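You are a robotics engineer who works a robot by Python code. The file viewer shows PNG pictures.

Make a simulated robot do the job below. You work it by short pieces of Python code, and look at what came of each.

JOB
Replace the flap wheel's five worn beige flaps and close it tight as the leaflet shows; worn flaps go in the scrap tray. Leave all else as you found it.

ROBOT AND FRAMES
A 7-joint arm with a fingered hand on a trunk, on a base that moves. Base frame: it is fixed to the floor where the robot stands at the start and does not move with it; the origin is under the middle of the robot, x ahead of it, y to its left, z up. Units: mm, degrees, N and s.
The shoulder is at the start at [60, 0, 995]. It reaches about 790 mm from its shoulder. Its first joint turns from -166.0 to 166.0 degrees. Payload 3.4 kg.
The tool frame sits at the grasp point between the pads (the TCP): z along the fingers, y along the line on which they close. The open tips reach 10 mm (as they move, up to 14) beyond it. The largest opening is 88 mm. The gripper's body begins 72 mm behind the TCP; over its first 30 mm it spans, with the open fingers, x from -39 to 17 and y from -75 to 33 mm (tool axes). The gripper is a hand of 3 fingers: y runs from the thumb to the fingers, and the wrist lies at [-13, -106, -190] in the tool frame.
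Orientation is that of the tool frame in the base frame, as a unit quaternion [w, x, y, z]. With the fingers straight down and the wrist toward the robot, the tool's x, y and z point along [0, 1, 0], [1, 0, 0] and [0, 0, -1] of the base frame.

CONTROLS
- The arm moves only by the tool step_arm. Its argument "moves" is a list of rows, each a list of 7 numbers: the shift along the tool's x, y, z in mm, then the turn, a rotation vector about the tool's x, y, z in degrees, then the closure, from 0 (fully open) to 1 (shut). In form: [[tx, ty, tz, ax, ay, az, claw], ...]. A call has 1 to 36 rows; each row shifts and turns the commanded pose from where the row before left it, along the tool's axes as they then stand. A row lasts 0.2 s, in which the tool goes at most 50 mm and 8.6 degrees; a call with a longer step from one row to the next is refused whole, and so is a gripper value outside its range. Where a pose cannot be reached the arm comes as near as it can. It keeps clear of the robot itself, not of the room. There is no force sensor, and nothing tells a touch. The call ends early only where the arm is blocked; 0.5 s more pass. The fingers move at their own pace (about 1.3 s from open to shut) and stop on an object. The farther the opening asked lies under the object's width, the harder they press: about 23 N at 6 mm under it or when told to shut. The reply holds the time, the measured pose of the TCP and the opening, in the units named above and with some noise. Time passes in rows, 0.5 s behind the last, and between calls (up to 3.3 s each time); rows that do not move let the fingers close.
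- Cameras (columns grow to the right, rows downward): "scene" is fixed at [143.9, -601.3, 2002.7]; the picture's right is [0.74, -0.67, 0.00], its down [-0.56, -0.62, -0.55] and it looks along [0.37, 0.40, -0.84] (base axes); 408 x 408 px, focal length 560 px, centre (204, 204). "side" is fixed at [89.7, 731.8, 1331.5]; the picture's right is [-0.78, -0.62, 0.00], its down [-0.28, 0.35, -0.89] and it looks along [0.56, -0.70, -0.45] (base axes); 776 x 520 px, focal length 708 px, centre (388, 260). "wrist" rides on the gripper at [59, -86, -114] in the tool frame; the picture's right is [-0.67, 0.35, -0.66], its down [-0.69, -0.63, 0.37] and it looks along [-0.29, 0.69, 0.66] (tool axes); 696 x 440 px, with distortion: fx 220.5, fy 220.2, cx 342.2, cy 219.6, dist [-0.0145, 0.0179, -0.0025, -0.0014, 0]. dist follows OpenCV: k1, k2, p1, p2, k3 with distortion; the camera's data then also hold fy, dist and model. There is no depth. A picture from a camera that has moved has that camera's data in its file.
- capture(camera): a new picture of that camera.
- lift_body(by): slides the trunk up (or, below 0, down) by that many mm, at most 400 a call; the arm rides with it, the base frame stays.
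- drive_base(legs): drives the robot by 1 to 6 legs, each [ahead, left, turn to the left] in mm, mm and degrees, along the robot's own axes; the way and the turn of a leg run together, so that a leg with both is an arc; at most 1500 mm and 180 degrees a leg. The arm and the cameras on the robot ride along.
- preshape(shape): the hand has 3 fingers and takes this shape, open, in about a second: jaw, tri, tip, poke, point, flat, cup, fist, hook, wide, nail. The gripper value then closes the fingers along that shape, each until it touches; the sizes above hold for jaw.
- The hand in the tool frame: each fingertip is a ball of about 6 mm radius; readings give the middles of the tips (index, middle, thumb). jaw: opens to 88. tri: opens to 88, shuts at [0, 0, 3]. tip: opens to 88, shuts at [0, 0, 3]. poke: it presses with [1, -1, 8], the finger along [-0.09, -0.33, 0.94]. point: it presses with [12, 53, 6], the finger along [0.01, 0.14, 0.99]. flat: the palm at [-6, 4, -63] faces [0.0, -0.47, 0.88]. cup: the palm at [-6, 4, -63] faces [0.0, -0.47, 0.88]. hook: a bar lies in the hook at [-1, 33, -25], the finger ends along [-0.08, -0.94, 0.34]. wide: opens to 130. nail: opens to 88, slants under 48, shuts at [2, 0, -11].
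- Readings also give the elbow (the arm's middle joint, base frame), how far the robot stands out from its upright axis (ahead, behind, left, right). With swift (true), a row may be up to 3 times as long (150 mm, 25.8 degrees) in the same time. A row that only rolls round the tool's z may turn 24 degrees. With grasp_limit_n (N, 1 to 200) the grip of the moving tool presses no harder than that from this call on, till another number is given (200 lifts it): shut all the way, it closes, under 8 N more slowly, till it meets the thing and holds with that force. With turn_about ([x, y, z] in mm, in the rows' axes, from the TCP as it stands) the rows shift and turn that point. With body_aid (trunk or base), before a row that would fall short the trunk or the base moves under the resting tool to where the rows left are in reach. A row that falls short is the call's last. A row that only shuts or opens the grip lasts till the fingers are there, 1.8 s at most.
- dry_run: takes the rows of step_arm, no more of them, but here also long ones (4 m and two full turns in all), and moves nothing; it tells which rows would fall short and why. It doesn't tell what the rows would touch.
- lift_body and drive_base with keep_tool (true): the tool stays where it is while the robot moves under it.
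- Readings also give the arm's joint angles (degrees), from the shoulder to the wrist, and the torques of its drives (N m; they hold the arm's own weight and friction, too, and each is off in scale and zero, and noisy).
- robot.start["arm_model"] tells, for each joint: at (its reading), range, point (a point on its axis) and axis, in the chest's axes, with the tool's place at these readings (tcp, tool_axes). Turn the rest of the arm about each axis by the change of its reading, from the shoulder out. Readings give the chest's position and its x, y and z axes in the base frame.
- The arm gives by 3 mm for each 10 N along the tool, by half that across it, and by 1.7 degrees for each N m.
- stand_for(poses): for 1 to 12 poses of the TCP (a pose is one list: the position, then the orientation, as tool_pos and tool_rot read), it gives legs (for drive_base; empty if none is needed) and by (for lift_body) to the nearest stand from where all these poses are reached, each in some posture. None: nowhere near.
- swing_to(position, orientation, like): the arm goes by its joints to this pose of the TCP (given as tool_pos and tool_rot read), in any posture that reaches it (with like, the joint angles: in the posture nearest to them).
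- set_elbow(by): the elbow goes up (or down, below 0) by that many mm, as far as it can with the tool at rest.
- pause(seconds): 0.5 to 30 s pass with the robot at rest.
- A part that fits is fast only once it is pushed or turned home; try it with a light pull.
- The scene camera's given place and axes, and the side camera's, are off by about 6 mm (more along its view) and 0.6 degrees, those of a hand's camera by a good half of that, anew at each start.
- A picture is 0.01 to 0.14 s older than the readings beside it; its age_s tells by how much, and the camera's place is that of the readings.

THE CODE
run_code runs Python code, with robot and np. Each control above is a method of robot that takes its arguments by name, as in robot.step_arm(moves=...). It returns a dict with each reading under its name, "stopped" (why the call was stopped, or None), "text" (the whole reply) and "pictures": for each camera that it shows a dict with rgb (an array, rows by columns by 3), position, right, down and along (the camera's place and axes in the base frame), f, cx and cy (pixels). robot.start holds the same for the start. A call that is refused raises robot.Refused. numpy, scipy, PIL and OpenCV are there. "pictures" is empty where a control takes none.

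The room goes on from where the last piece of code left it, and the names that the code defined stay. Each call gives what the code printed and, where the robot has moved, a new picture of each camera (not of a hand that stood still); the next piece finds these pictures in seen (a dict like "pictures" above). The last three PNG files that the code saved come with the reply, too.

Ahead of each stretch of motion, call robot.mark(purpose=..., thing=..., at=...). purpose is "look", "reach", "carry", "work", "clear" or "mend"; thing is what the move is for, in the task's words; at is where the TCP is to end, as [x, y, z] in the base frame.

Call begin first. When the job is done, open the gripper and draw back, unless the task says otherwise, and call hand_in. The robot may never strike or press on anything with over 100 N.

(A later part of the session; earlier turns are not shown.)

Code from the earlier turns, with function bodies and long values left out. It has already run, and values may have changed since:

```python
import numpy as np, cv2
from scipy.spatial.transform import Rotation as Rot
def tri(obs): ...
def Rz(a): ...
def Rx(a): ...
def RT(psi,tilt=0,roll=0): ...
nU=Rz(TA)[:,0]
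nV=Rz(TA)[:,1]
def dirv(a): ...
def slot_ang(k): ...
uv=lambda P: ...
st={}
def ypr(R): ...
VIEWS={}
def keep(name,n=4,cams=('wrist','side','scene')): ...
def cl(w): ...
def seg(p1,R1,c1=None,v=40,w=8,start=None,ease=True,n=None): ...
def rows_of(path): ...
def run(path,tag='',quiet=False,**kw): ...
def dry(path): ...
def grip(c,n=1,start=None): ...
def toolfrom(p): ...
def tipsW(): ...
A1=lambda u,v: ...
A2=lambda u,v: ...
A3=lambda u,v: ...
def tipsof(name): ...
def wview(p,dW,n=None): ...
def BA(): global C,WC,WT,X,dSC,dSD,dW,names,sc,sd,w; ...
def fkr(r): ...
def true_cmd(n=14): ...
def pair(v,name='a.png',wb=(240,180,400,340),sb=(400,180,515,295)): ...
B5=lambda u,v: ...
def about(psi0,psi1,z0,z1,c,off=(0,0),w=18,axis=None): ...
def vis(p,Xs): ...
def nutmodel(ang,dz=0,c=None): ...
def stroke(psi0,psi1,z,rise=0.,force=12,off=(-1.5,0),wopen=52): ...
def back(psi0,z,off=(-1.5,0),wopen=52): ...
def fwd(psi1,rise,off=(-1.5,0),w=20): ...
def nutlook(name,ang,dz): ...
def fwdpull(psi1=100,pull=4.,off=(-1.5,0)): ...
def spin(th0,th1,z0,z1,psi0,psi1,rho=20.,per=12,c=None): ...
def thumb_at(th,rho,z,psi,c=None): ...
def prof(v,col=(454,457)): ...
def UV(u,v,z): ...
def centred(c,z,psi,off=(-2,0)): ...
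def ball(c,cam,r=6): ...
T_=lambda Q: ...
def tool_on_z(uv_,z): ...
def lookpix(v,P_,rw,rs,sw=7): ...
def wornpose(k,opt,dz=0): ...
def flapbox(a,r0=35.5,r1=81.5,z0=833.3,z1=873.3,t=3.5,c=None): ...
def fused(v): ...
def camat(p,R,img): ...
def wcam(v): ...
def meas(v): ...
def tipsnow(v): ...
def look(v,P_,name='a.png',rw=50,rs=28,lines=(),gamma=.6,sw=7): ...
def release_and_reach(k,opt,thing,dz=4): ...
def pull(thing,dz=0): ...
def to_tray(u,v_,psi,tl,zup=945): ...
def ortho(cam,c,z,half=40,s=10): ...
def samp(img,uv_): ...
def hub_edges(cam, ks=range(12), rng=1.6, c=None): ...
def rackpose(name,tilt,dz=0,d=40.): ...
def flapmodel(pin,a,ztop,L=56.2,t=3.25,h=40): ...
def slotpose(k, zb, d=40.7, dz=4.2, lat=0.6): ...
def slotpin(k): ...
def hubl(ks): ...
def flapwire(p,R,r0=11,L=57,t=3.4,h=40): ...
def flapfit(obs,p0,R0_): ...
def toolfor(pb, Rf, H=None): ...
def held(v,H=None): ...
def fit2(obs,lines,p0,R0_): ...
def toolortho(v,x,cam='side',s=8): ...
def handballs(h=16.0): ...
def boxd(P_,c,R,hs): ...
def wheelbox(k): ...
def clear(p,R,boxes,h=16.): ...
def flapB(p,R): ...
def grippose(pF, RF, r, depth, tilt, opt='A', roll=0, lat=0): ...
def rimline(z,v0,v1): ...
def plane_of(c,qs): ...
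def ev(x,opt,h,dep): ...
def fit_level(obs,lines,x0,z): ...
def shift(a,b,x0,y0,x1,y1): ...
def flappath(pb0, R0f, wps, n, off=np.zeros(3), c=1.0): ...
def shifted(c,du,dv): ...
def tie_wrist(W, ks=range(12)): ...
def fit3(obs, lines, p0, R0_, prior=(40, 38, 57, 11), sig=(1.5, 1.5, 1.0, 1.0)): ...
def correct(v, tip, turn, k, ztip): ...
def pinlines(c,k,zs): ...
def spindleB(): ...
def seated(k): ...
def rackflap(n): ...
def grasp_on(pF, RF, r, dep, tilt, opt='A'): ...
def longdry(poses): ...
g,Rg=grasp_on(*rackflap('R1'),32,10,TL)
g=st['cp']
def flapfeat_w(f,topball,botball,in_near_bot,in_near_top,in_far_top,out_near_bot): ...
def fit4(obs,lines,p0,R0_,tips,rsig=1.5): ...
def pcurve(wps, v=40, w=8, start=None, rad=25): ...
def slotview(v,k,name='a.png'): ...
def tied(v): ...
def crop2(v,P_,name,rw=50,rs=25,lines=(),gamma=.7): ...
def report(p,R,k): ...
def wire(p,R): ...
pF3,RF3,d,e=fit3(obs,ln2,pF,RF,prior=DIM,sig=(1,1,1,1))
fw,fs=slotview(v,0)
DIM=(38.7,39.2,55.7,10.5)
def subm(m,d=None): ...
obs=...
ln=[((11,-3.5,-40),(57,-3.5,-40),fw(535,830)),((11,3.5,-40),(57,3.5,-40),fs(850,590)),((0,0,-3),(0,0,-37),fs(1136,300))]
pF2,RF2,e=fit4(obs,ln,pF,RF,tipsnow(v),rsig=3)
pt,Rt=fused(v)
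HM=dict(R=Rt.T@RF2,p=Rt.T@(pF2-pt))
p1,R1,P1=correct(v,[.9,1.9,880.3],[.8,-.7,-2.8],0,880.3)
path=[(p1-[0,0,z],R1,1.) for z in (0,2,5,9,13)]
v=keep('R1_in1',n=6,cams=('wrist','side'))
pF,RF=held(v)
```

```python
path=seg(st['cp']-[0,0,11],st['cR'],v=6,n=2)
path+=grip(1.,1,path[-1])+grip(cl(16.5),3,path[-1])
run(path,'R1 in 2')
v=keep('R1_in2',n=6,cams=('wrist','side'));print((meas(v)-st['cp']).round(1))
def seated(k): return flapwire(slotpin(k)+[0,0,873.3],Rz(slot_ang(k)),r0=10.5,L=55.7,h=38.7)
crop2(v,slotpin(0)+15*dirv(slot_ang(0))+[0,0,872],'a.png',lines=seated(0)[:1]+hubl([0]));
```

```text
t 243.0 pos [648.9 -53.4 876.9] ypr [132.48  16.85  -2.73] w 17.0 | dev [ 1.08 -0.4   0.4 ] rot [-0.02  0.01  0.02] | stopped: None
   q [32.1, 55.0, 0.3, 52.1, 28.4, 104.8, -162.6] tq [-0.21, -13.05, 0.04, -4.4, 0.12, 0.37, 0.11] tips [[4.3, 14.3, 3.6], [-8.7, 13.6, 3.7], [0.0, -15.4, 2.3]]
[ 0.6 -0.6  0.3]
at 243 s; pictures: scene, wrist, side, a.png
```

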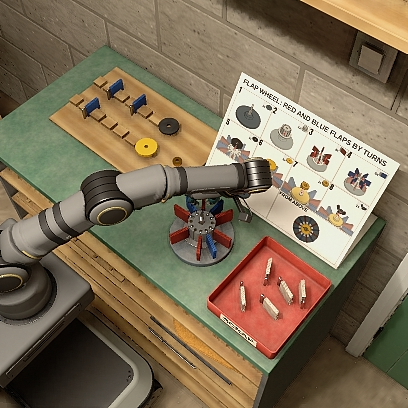

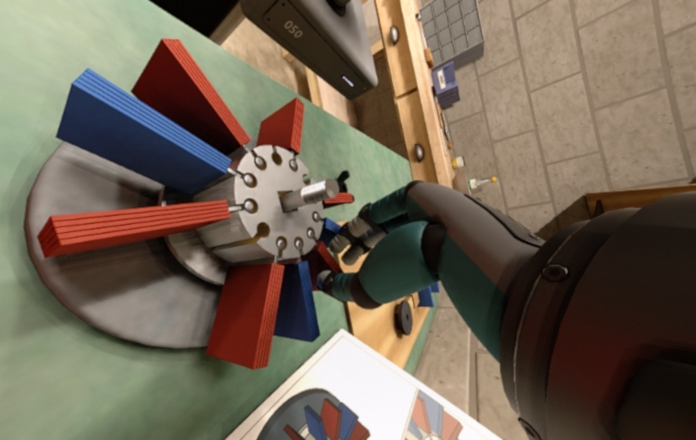

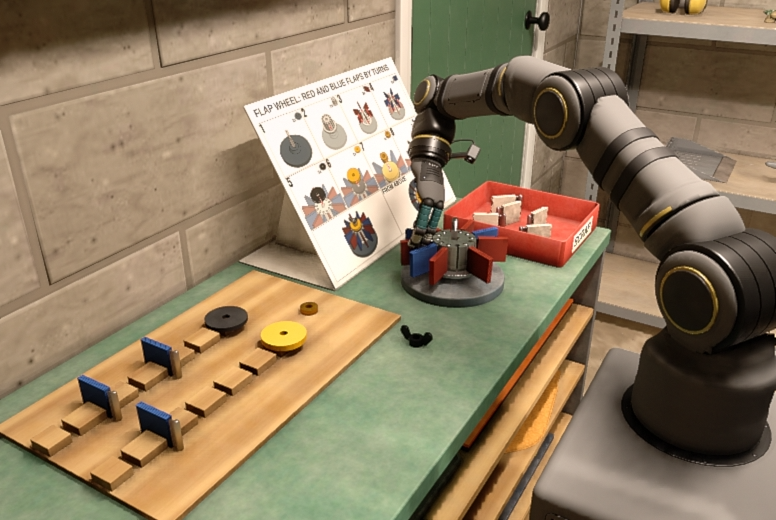

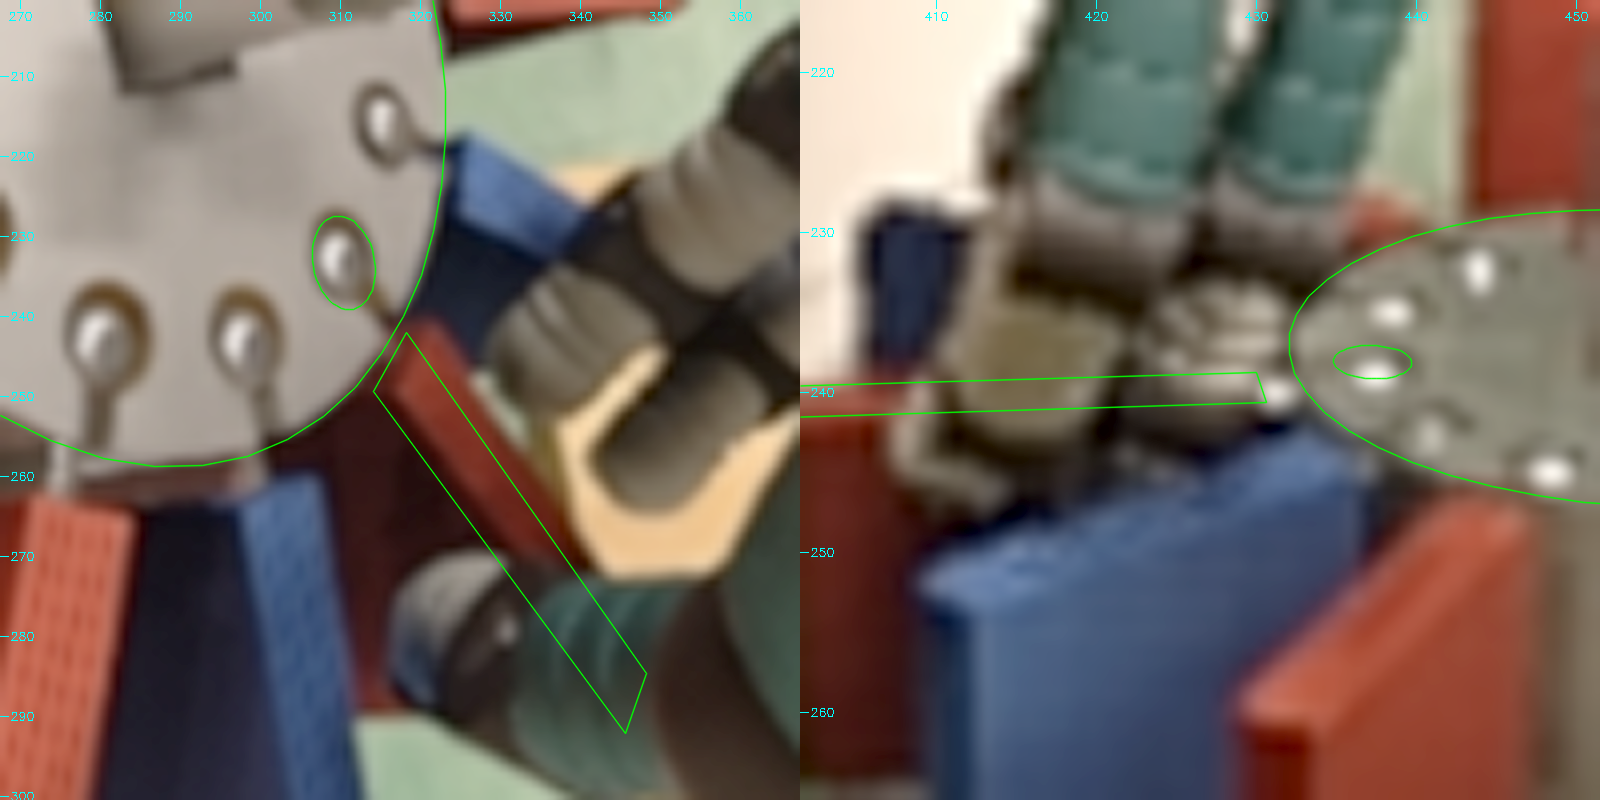

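```python
RK={'B1':(670.6,326.5),'B2':(765.3,326.5),'B3':(765.0,234.5)}
def rackflap(n): return UV(*RK[n],846.),Rz(7.6)
p0=st['cp']
def trial(n,k,tilt,opt='A'):
    g,Rg=grasp_on(*rackflap(n),32,11,tilt,opt);t,Rs_=grasp_on(slotpin(k)+[0,0,920.],Rz(slot_ang(k)),32,11,tilt,opt)
    pr=97.6 if opt=='A' else -82.4;ps=(slot_ang(k)+(90 if opt=='A' else -90)+180)%360-180;pc=132.5
    P=[(p0+[0,0,55],st['cR']),(UV(660,50,935),RT((pc+pr)/2,(17+tilt)/2)),(g+[0,0,60],Rg),(g,Rg),(g+[0,0,80],Rg)]
    for f in (1/3,2/3): P.append((np.r_[(g+(t-g)*f)[:2],950],RT(pr+(ps-pr)*f,tilt)))
    P+=[(t+[0,0,35],Rs_),(t-[0,0,32],Rs_)]
    tx=robot.dry_run(moves=rows_of([(p,R,cl(20)) for p,R in P]))['text'];print(n,k,tilt,opt,'::',tx.split('fingertips')[0][:330].replace('\n',' | '))
for tl in (5,12,18): trial('B3',3,tl)
for tl in (10,18,25): trial('B2',7,tl)
for tl in (-10,0,10,18): trial('B1',9,tl)
for tl in (-10,-25): trial('B1',9,tl,'B')
```

```text
B3 3 5 A :: would fall short: row 3, 4, 5, 6 (row 3: the arm is stretched; short by 43.0 mm and 3.0 degrees; another posture of the arm reaches the last pose; with body_aid the robot looks for a place from which the rows are in reach) | 
B3 3 12 A :: would fall short: row 3, 5 (row 3: the arm is stretched; short by 5.0 mm and 0.0 degrees; another posture of the arm reaches the last pose; with body_aid the robot looks for a place from which the rows are in reach) | 
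B3 3 18 A :: every row is in reach | 
B2 7 10 A :: would fall short: row 3, 4, 5, 6 (row 3: the arm is stretched; short by 54.0 mm and 3.0 degrees; another posture of the arm reaches the last pose; with body_aid the robot looks for a place from which the rows are in reach) | 
B2 7 18 A :: would fall short: row 3, 4, 5 (row 3: the arm is stretched; short by 12.0 mm and 1.0 degrees; another posture of the arm reaches the last pose; with body_aid the robot looks for a place from which the rows are in reach) | 
B2 7 25 A :: every row is in reach | 
B1 9 -10 A :: would fall short: row 3, 5 (row 3: the arm is stretched; short by 11.0 mm and 1.0 degrees; another posture of the arm reaches the last pose; with body_aid the robot looks for a place from which the rows are in reach) | 
B1 9 0 A :: every row is in reach | 
B1 9 10 A :: every row is in reach | 
B1 9 18 A :: every row is in reach | 
B1 9 -10 B :: would fall short: row 3, 4, 5 (row 3: the arm is stretched; short by 26.0 mm and 10.0 degrees; another posture of the arm reaches the last pose; with body_aid the robot looks for a place from which the rows are in reach) | 
B1 9 -25 B :: every row is in reach |
at 243 s; pictures: scene, wrist, side
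```

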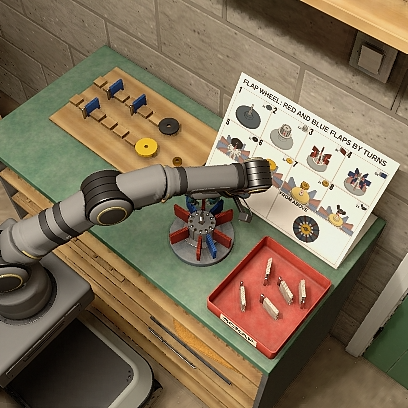

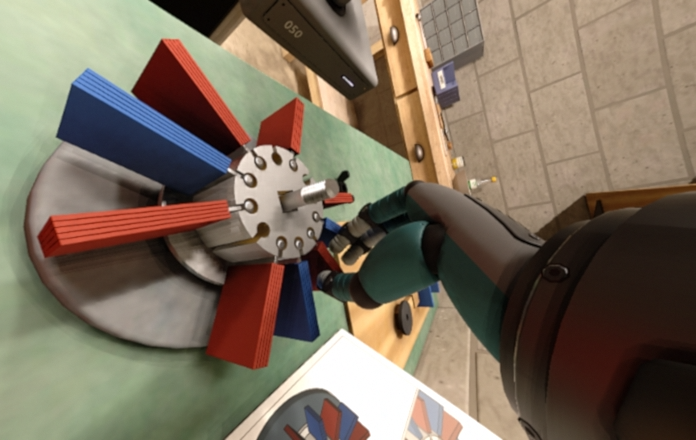

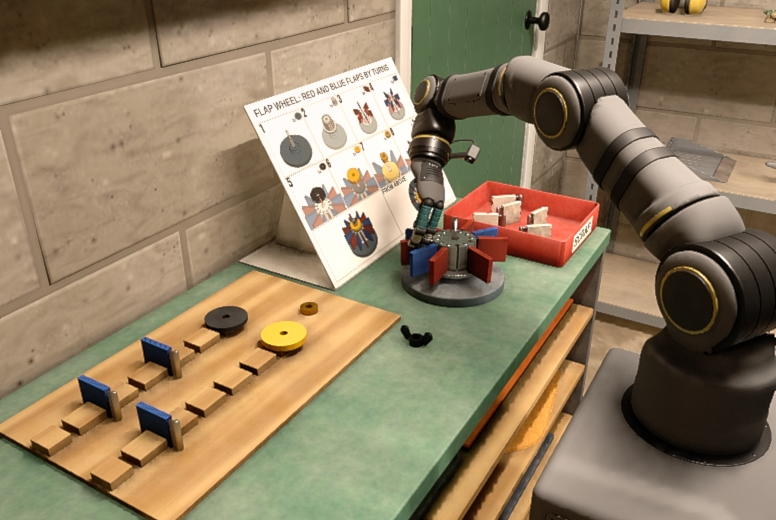

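```python
def goto_rack(n,TL,via,rise=45):
    global g,Rg
    p0=st['cp'];g,Rg=grasp_on(*rackflap(n),32,11,TL)
    path=seg(p0+[0,0,rise],st['cR'],cl(20),v=25,ease=False)
    path+=pcurve([(p0+[0,0,rise+25],st['cR'],cl(20))]+[(p,a,cl(20)) for p,a in via]+[(g+[0,0,62],Rg,cl(20)),(g+[0,0,28],Rg,cl(20))],v=44,w=8,start=path[-1],rad=35)
    tx=robot.dry_run(moves=rows_of(path[:36]))['text'];print(len(path),tx[:300]);assert tx.startswith('every row')
    robot.mark(purpose='reach',thing='new blue flap',at=[float(x) for x in g])
    run(path,'to '+n)
    v=keep('over_'+n,cams=('wrist','side'));print((meas(v)-st['cp']).round(1))
    pF,RF=rackflap(n)
    return (v,)+look(v,pF+RF@np.array([22,0,-18]),rw=42,rs=35,lines=flapwire(pF,RF,r0=10.5,L=55.7,h=39.5)[:3])
v,fw,fs=goto_rack('B3',20,[(UV(690,30,938),(116,19))])
```

```text
14 every row is in reach
fingertips at the last pose, as now bent (base frame): [[753.0, 351.0, 858.0], [767.0, 353.0, 863.0], [762.0, 323.0, 861.0]]
t 246.9 pos [759.2 339.  861.3] ypr [97.46 19.97 -0.08] w 20.1 | dev [ 0.22  1.15 -1.34] rot [ 0.08  0.04 -0.14] | stopped: None
   q [-7.5, 58.4, 6.8, 48.7, 35.2, 53.1, -103.4] tq [0.1, -13.7, 0.72, -4.66, 0.21, -0.2, 0.04] tips [[5.1, 14.9, 2.8], [-9.4, 16.0, 3.2], [-0.2, -17.1, 1.5]]
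[ 0.8  1.7 -0.5]
at 247 s; pictures: scene, wrist, side, a.png
```

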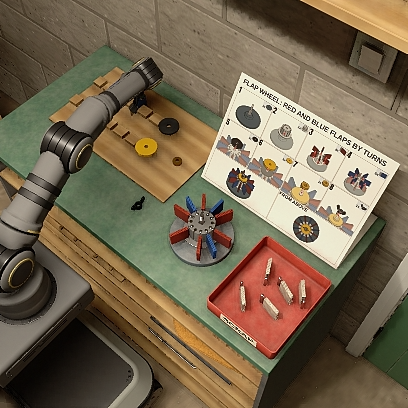

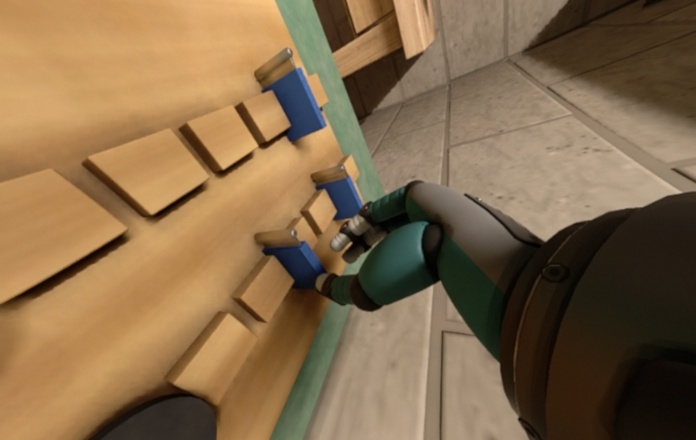

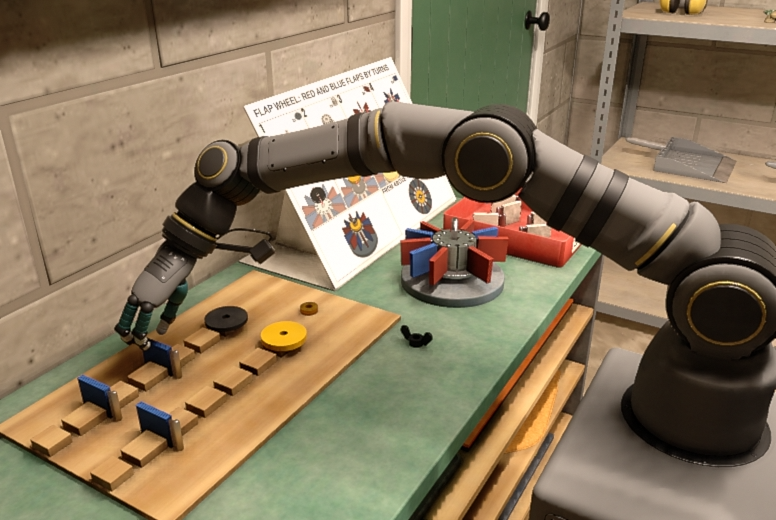

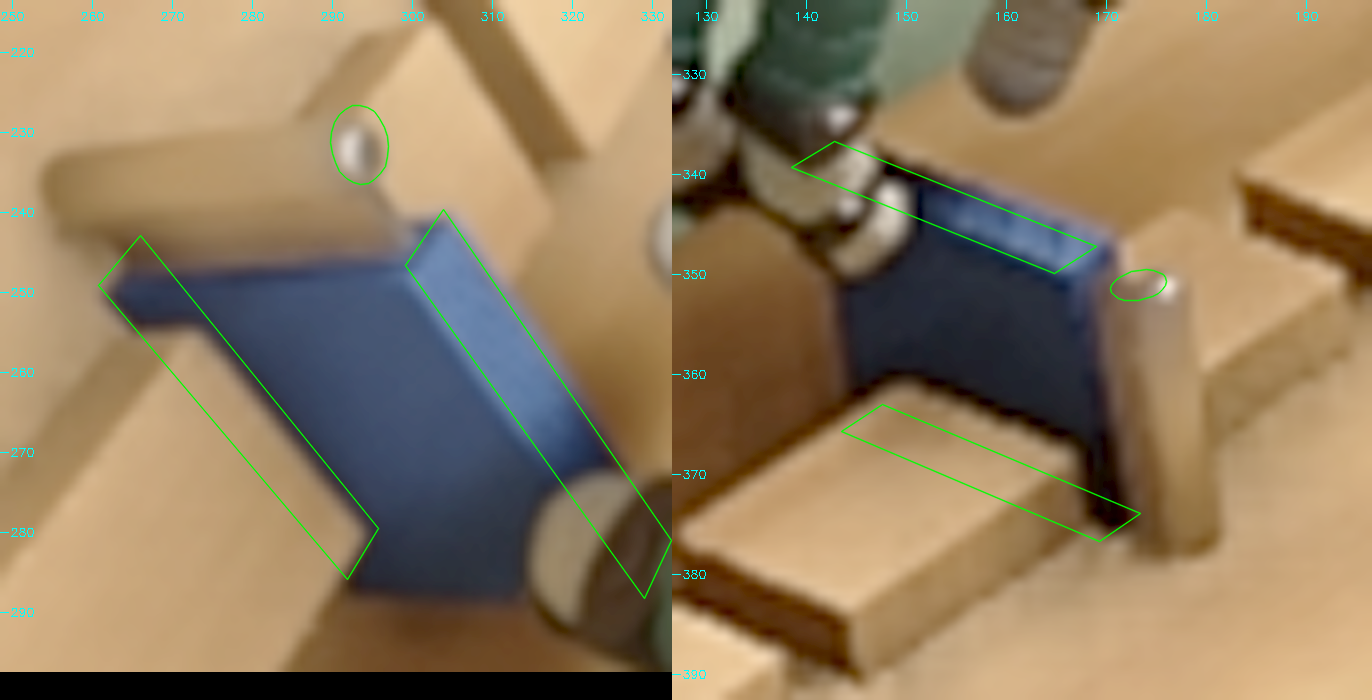

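```python
def pick(n,du=0,dv=0,dz=0):
    global HM
    pF,RF=rackflap(n);pF=pF+du*nU+dv*nV
    gg=g+du*nU+dv*nV+[0,0,dz]-.7*(meas(VIEWS['over_'+n])-st['cp'])
    path=seg(gg,Rg,v=13)
    path+=grip(path[-1][2],1,path[-1])+grip(1.,3,path[-1])
    run(path,'grip '+n,grasp_limit_n=15)
    v=keep('grip_'+n,cams=('wrist','side'));print([(RF.T@(t-pF)).round(1) for t in tipsnow(v)])
    pF=pF+[0,0,.6];pt,Rt=fused(v);y=[(RF.T@(t-pF))[1] for t in tipsnow(v)];pF=pF+RF[:,1]*(.6*y[0]+.4*y[1]+y[2])/2
    HM=dict(R=Rt.T@RF,p=Rt.T@(pF-pt))
    return (v,)+look(v,pF+RF@np.array([22,0,-18]),rw=50,rs=35,lines=wire(pF,RF)[:3])
v,fw,fs=pick('B3',1.0,-.3,0)
```

```text
t 249.9 pos [760.1 336.6 834.1] ypr [97.46 19.97 -0.08] w 4.1 | dev [ 0.65  0.13 -0.9 ] rot [ 0.08  0.04 -0.14] | stopped: None
   q [-6.6, 60.5, 7.8, 50.1, 35.8, 50.4, -106.1] tq [-0.3, -14.24, 0.64, -4.63, 0.19, -0.11, 0.09] tips [[6.3, 7.3, 3.0], [-8.7, 7.1, 2.9], [-0.7, -7.8, 2.0]]
[array([ 27.6,   6.4, -16. ]), array([ 41.7,   6.2, -10.8]), array([ 33.8,  -8.7, -12.7])]
at 250 s; pictures: scene, wrist, side, a.png
```

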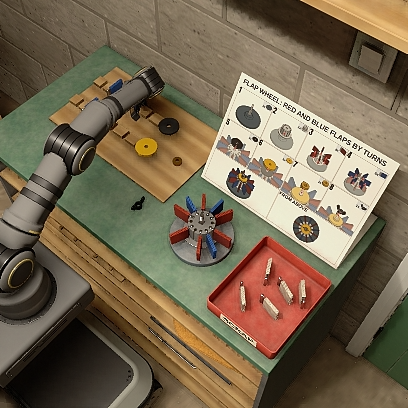

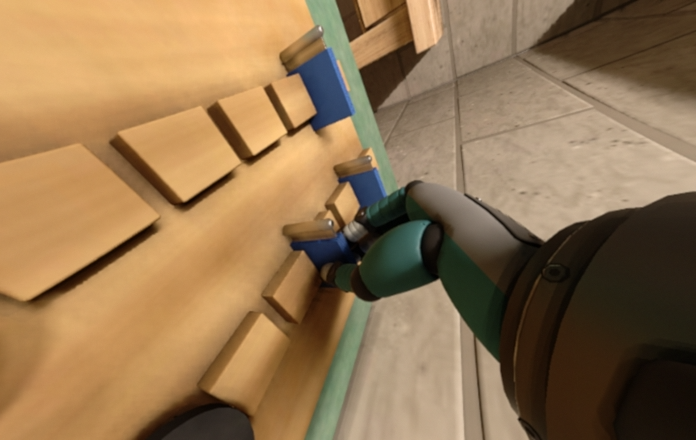

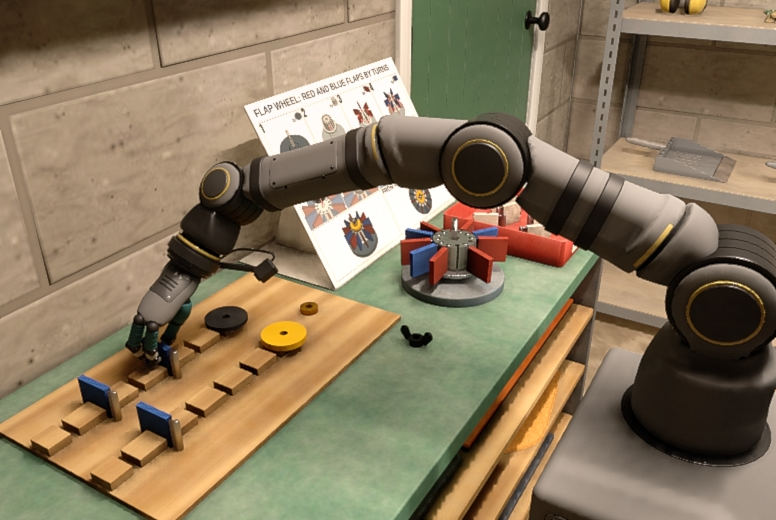

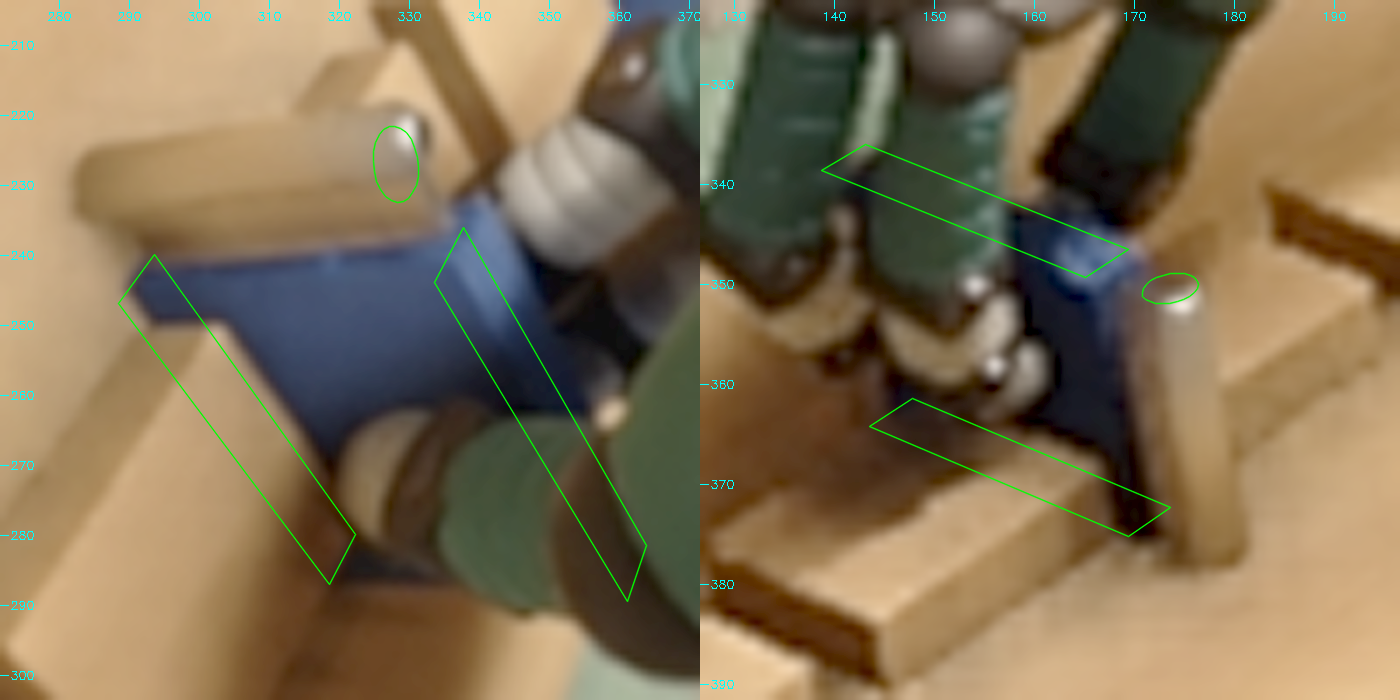

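```python
pF,RF=held(v)
obs=flapfeat_w(fw,(392,140),(108,190),(124,286),(450,243),(487,197),(332,587))
pF2,RF2,e=fit4(obs,[],pF,RF,tipsnow(v),rsig=1.5);print(e,np.round(uv(pF2),1),np.degrees(Rot.from_matrix(RF.T@RF2).as_rotvec()).round(1),[(RF2.T@(t-pF2)).round(1) for t in tipsnow(v)])
pt,Rt=fused(v);HM=dict(R=Rt.T@RF2,p=Rt.T@(pF2-pt))
def carry(k,via,pre,tag,zb=881.):
    t,Rt0=toolfor(slotpin(k)+[0,0,zb],Rz(slot_ang(k)));p0=st['cp'];R0_=st['cR']
    path=[(p0+[0,0,z],R0_,1.) for z in (2.5,7,15,28)]
    path+=pcurve([(p0+[0,0,72],R0_,1)]+[(p,a,1) for p,a in via]+[(t+pre,Rt0,1)],v=42,w=8,rad=22,start=path[-1])
    path+=pcurve([(t+[0,0,pre[2]*.7],Rt0,1),(t,Rt0,1)],v=15,start=path[-1],rad=12)
    print(len(path),t.round(1),np.round(ypr(Rt0),1));return path
path=carry(3,[(UV(690,20,945),(70,20))],np.array([5,15,36.]),'B3');dry(path)
def minclear(path,boxes):
    m=[]
    for p,R,c in path:
        Rf=R@HM['R'];pf=p+R@HM['p'];P_=pf+np.array([[r,0,z] for r in (0,14,28,42,56) for z in (-37,-20)])@Rf.T
        m.append([min(float(boxd(P_,*b).min()-3.5),clear(p,R,[b],8.)[0]) for b in boxes])
    return np.round(np.min(m,0),1)
print(minclear(path,[spindleB()]))
robot.mark(purpose='carry',thing='new blue flap',at=[float(x) for x in path[-1][0]])
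run(path,'B3 to k3')
v=keep('B3_over',n=10,cams=('wrist','side'));print((meas(v)-st['cp']).round(1))
fw,fs=slotview(v,3);pF,RF=held(v)
gw,gs=crop2(v,pF+RF@np.array([24,0,-22]),'b.png')
```

```text
[-0.8 -1.9 -0.1 -2.5  0.1  1.7  1.9  2.5 -1.7  0.4  0.5 -0.2 -0.7 -1.7 -0.6 -1.3] [764.3 235.1 848.6] [-2.7 -0.5 -2. ] [array([ 29. ,   7.4, -18.6]), array([ 43.1,   7.4, -13.5]), array([ 35.7,  -7.7, -16.1])]
22 [ 648.  -136.5  907. ] [44.4 19.5 -2.8]
every row is in reach
fingertips at the last pose, as now bent (base frame): [[651.0, -128.0, 902.0], [660.0, -139.0, 907.0], [644.0, -143.0, 905.0]]
[15.5]
t 255.5 pos [ 649.2 -136.9  905.9] ypr [44.59 19.45 -2.79] w 3.7 | dev [ 1.22 -0.38 -1.06] rot [ 0.05 -0.    0.22] | stopped: None
   q [34.1, 21.6, -10.9, 101.6, 59.6, 47.8, -125.2] tq [-0.41, -9.69, -0.58, -4.26, 0.21, -0.02, 0.1] tips [[6.3, 7.3, 3.0], [-8.7, 7.1, 2.9], [-0.7, -7.8, 2.0]]
[ 0.6 -0.3 -0.6]
tie (np.float64(0.6), np.float64(0.52), np.float64(0.41), 221)
tip ball radial,lateral,z [  0.61   0.12 883.84] turn (roll,pitch,yaw) [ 0.  -0.1  0.2]
balls at [[663.0, 273.0], [220.0, 349.0]]
balls at [[1137.0, 212.0], [1122.0, 530.0]]
at 256 s; pictures: scene, wrist, side, a.png, b.png
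```

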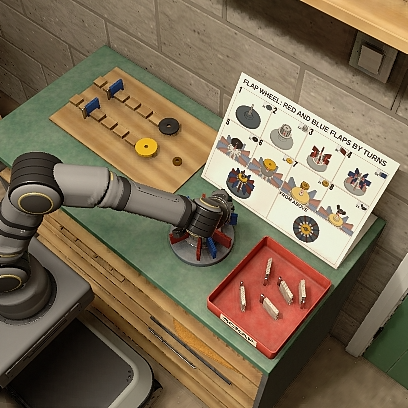

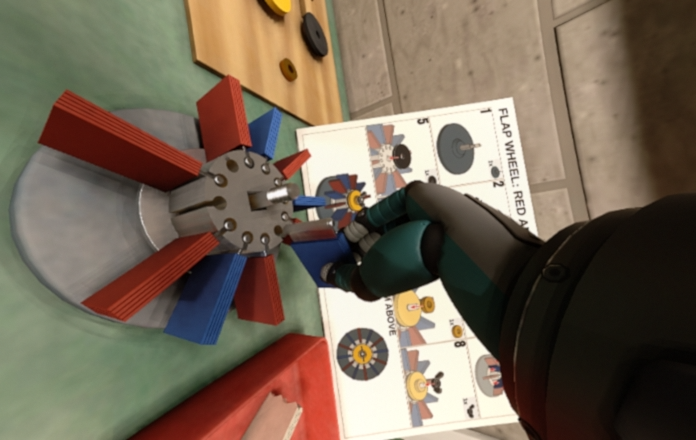

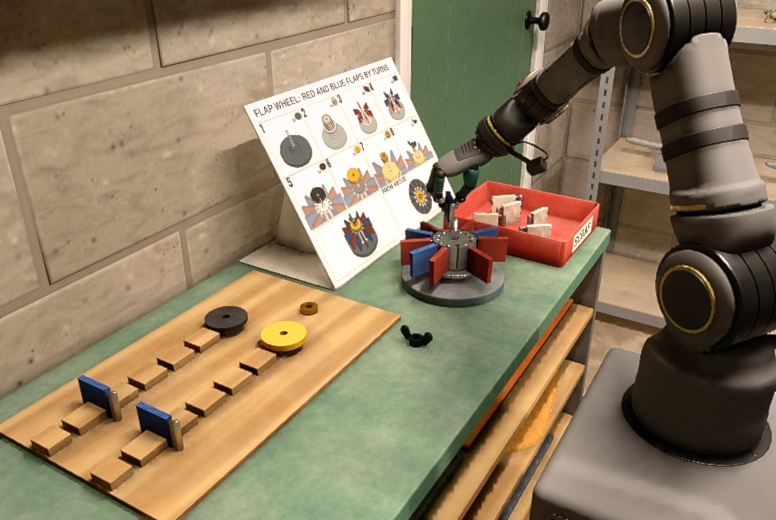

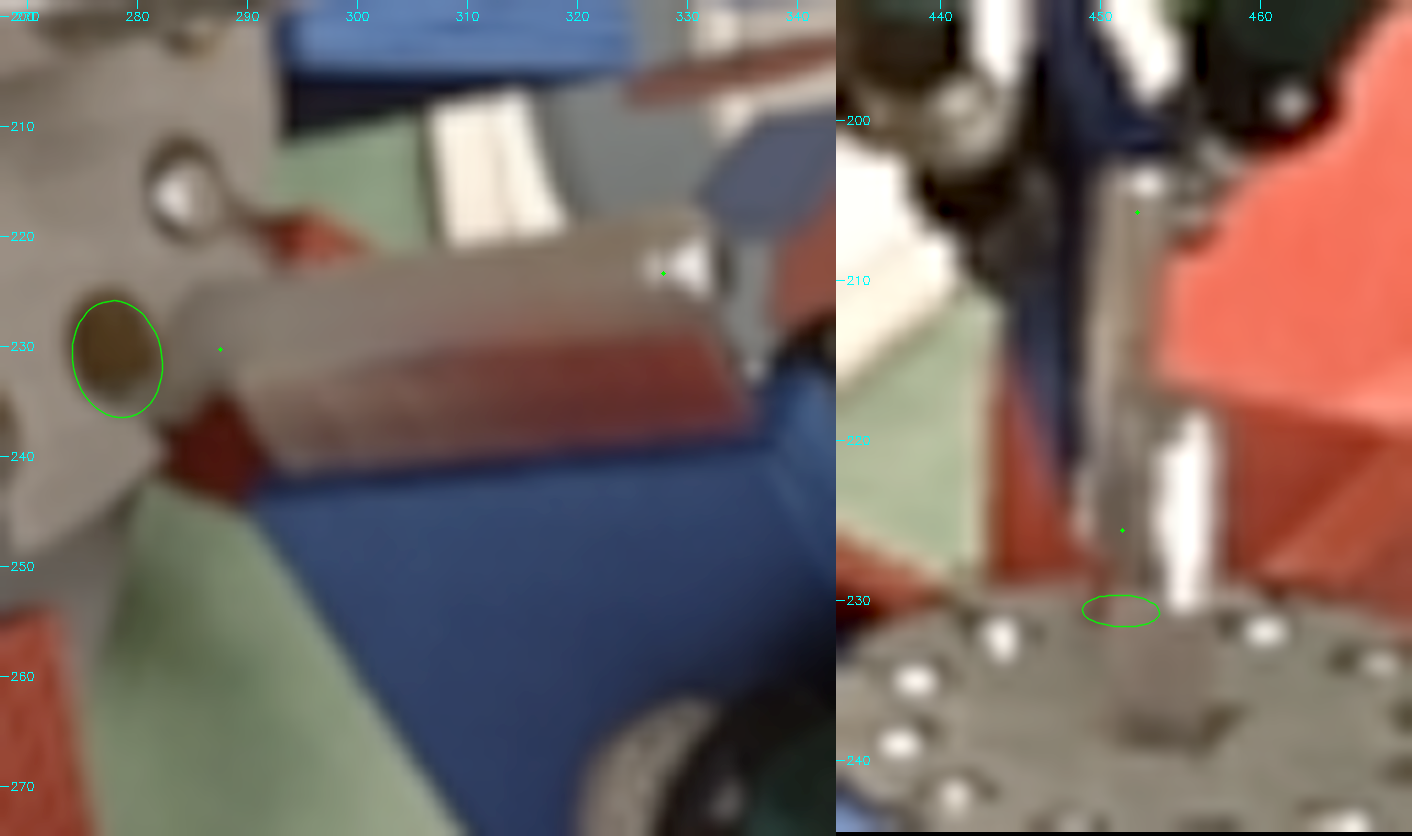

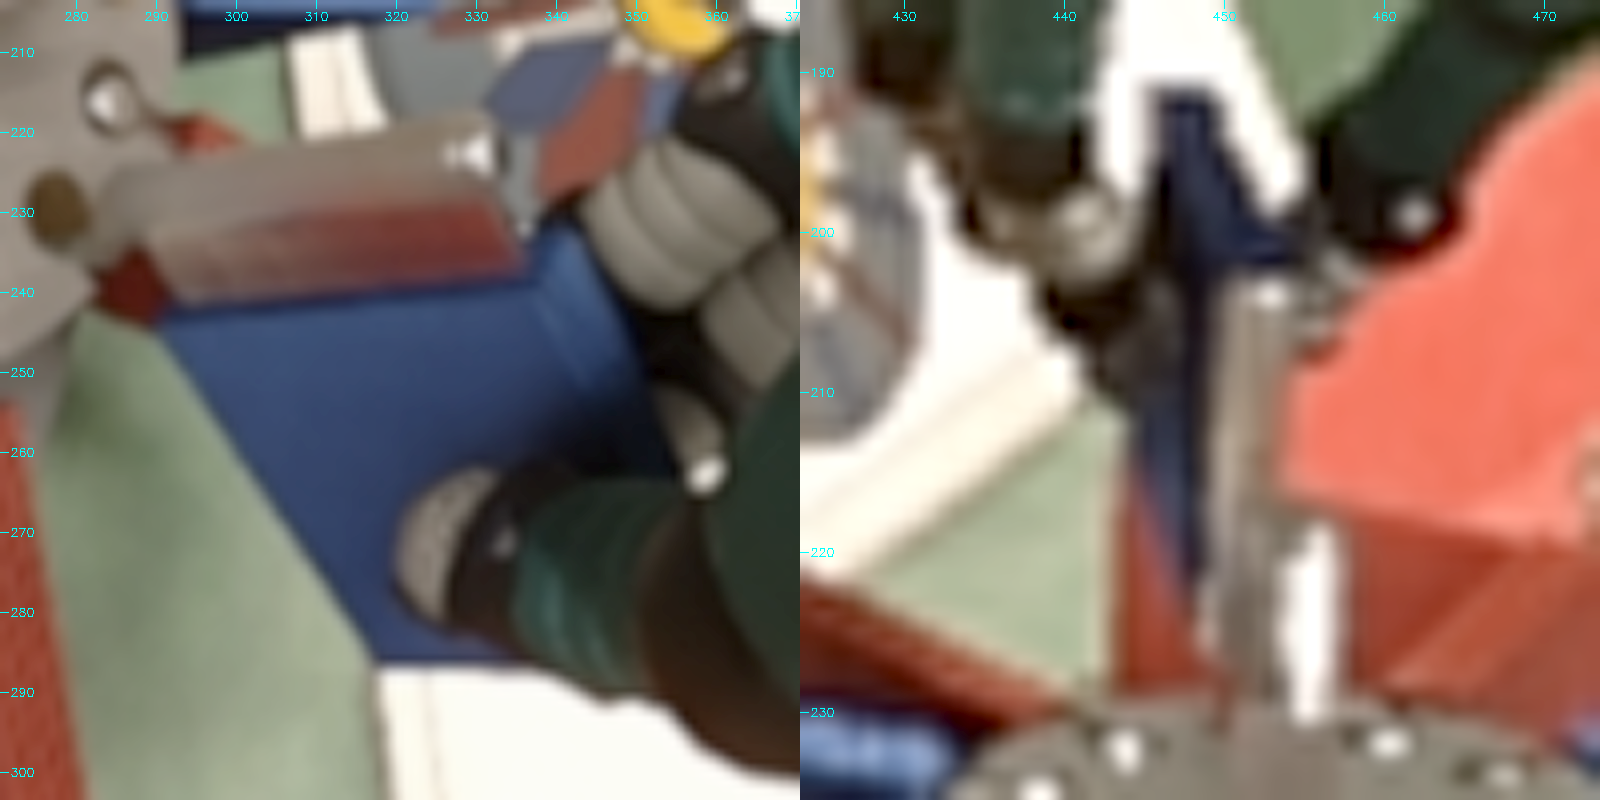

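```python
obs=[((0,0,-3),fw(670,267)),((0,0,-37),fw(218,331)),((11,-3.5,-40),fw(240,503)),((57,-3.5,-40),gw(376,664)),((11,-3.5,0),gw(537,283)),((11,3.5,0),gw(570,224)),((0,0,-3),fs(1128,205)),((57,3.5,0),gs(1157,91)),((57,-3.5,0),gs(1220,91))]
ln=[((11,-3.5,-40),(57,-3.5,-40),fw(462,830)),((0,0,-3),(0,0,-37),fs(1123,300)),((0,0,-3),(0,0,-37),fs(1115,470)),((57,3.5,-40),(57,3.5,0),gs(1129,440)),((11,3.5,-40),(57,3.5,-40),gs(1165,545))]
pF2,RF2,e=fit4(obs,ln,pF,RF,tipsnow(v),rsig=4);print(e);tip,turn=report(pF2,RF2,3)
pF3,RF3,d,e=fit3(obs,ln,pF,RF,prior=DIM,sig=(.7,.7,.7,.7));print(d,e);report(pF3,RF3,3)
crop2(v,pF+RF@np.array([24,0,-22]),'a.png',lines=wire(pF2,RF2)+hubl([3]));
```

```text
[ 0.5 -1.1  0.7 -0.9  0.3 -1.1  0.8  1.7 -0.4  0.6 -0.9  0.9  1.   0.4 -2.   0.1 -0.9 -0.1 -0.7  1.1  1.1 -0.1  0.6 -0.2  0.3  0.2 -0.3]
tip ball radial,lateral,z [ -0.61   0.61 884.45] turn (roll,pitch,yaw) [ 0.3  1.5 -0.8]
[39.2 39.6 54.5 10.4] [ 0.2 -0.4  0.3  0.1  0.1 -0.2  0.   0.1 -0.1  0.1 -0.2  0.3  0.3  0.2 -0.5 -0.1 -0.1 -0.2 -0.3  0.3  0.2 -0.1  0.3  0.2  0.2 -0.5 -0.1]
tip ball radial,lateral,z [ -0.1    0.89 884.14] turn (roll,pitch,yaw) [ 0.6  0.7 -1.2]
at 256 s; pictures: a.png
```

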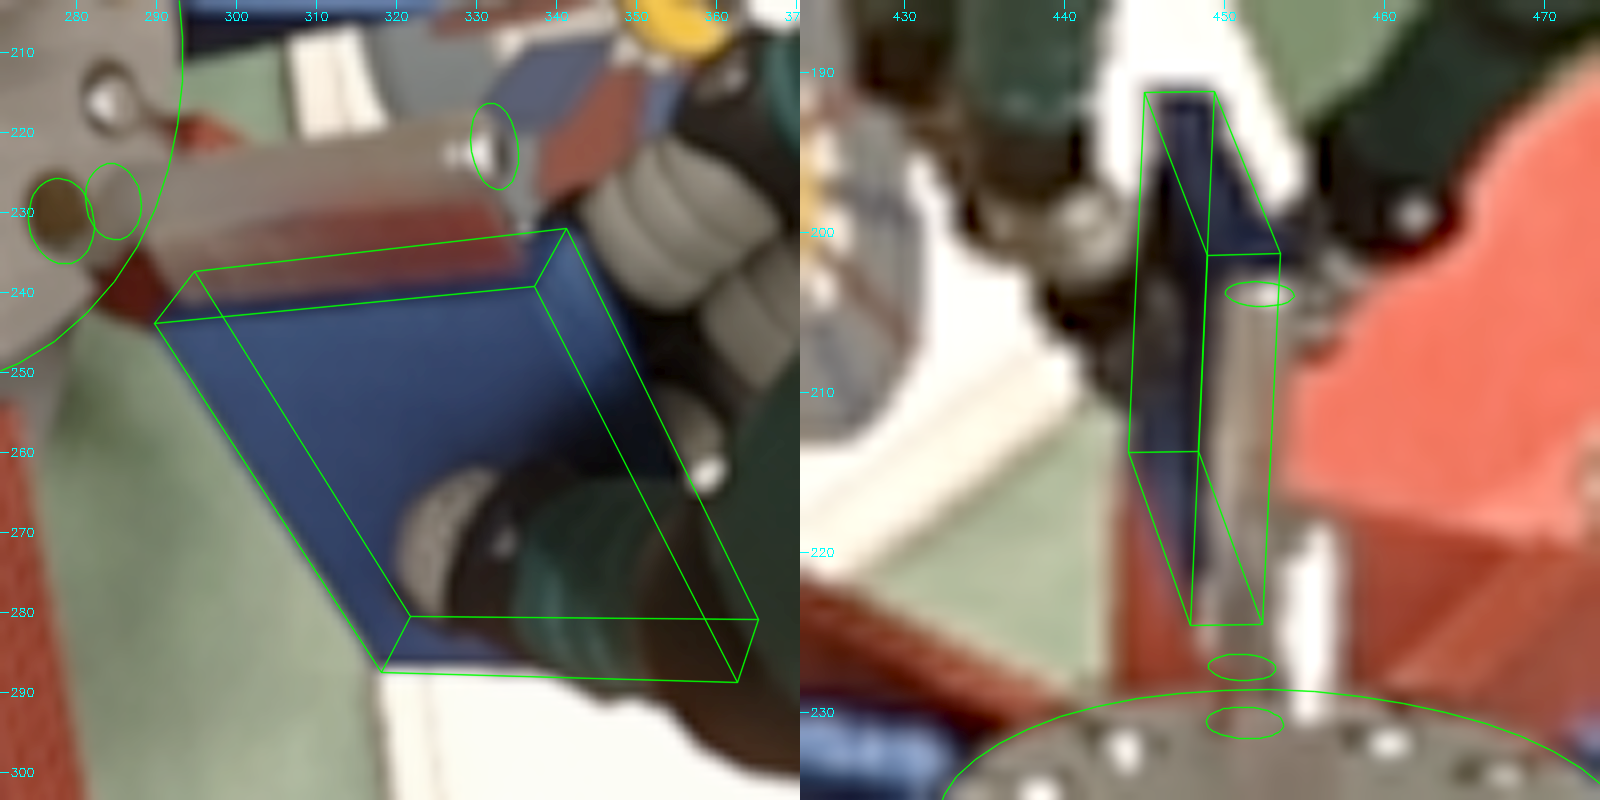

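```python
pt,Rt=fused(v);HM=dict(R=Rt.T@RF2,p=Rt.T@(pF2-pt))
p1,R1,P1=correct(v,[-.3,.75,884.3],[.4,1.,-1.],3,880.)
robot.mark(purpose='work',thing='new blue flap',at=[float(x) for x in p1-[0,0,25]])
path=[(p1-[0,0,z],R1,1.) for z in (-2,.5,3,6,10,15)]
dry(path+[(p1-[0,0,26],R1,1.)])
run(path,'B3 in 1')
v=keep('B3_in1',n=6,cams=('wrist','side'));print((meas(v)-st['cp']).round(1))
pF,RF=held(v);report(pF,RF,3)
crop2(v,pF+RF@np.array([24,0,-22]),'a.png',lines=wire(pF,RF)[:3]+hubl([3]));
pt,Rt=fused(v)
for dz in (6,9,12): print(dz,np.round(clear(pt-[0,0,dz],Rt,[wheelbox(2),wheelbox(4),spindleB()],14.),1))
```

```text
every row is in reach
fingertips at the last pose, as now bent (base frame): [[650.0, -128.0, 873.0], [660.0, -138.0, 878.0], [644.0, -143.0, 875.0]]
t 257.2 pos [ 649.8 -137.   888.2] ypr [45.23 20.59 -2.4 ] w 3.7 | dev [ 1.88 -0.55 -0.06] rot [-0.03 -0.14 -0.19] | stopped: None
   q [34.8, 23.2, -9.9, 103.2, 62.2, 45.5, -129.8] tq [0.07, -9.44, -0.2, -4.54, 0.3, -0.05, 0.05] tips [[6.3, 7.3, 3.0], [-8.7, 7.1, 2.9], [-0.7, -7.8, 2.0]]
[ 0.6 -0.4 -0.2]
tip ball radial,lateral,z [ -0.2    0.12 865.61] turn (roll,pitch,yaw) [-0.1  0.5 -0.3]
6 [ 5.9  9.3 36.1]
9 [ 3.7  7.2 34.8]
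12 [ 1.5  5.2 33.7]
at 257 s; pictures: scene, wrist, side, a.png
```

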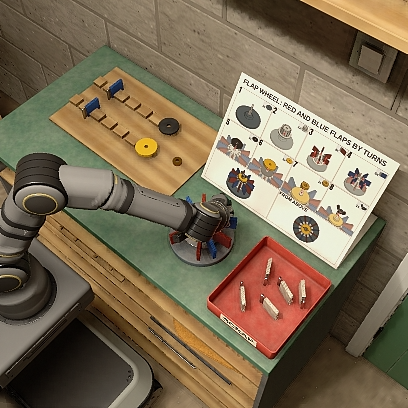

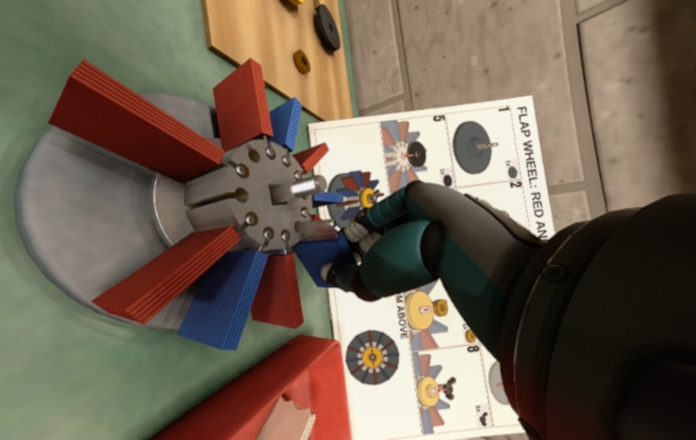

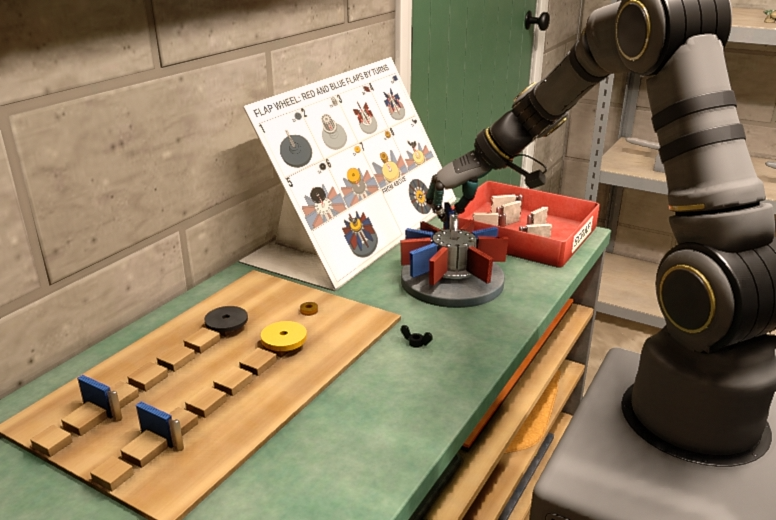

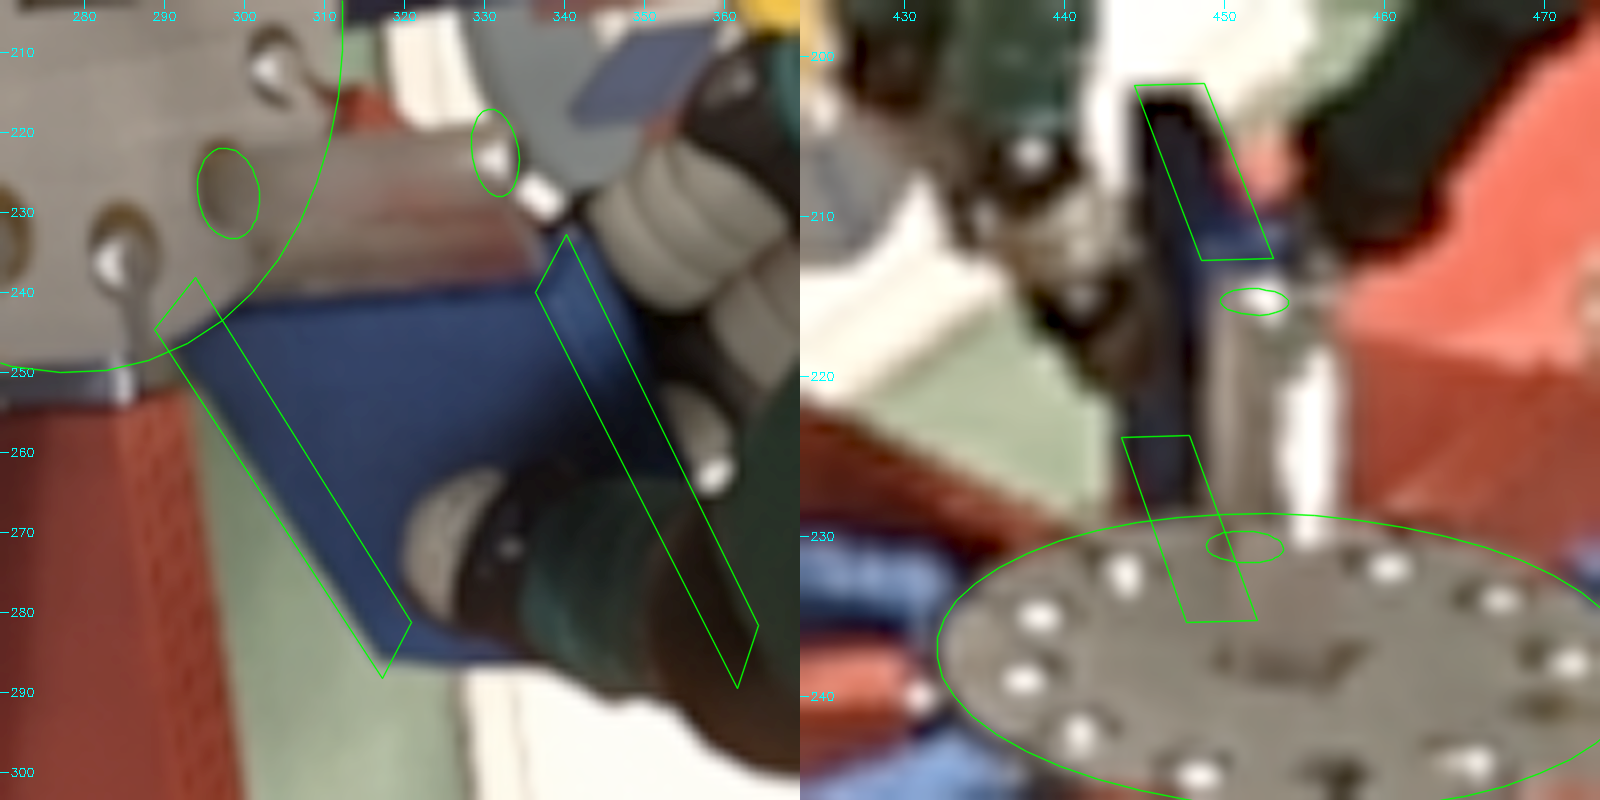

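```python
def finish(k,dz,tag):
    path=seg(st['cp']-[0,0,dz],st['cR'],v=6,n=2)
    path+=grip(1.,1,path[-1])+grip(cl(16.5),3,path[-1])
    run(path,tag)
    v=keep(tag,n=6,cams=('wrist','side'));print((meas(v)-st['cp']).round(1))
    crop2(v,slotpin(k)+12*dirv(slot_ang(k))+[0,0,872],'a.png',lines=seated(k)[:1]+hubl([k]));return v
v=finish(3,10,'B3_in2')
```

```text
t 259.2 pos [ 648.9 -137.   877.6] ypr [45.23 20.59 -2.4 ] w 16.2 | dev [ 0.98 -0.55 -0.66] rot [-0.03 -0.14 -0.19] | stopped: None
   q [35.2, 24.3, -9.4, 103.6, 63.5, 44.7, -131.7] tq [-0.33, -9.86, -0.58, -4.28, 0.18, 0.08, 0.1] tips [[4.2, 14.1, 3.6], [-9.9, 15.4, 4.4], [0.2, -14.9, 3.3]]
[ 0.8 -0.6 -0.1]
at 259 s; pictures: scene, wrist, side, a.png
```

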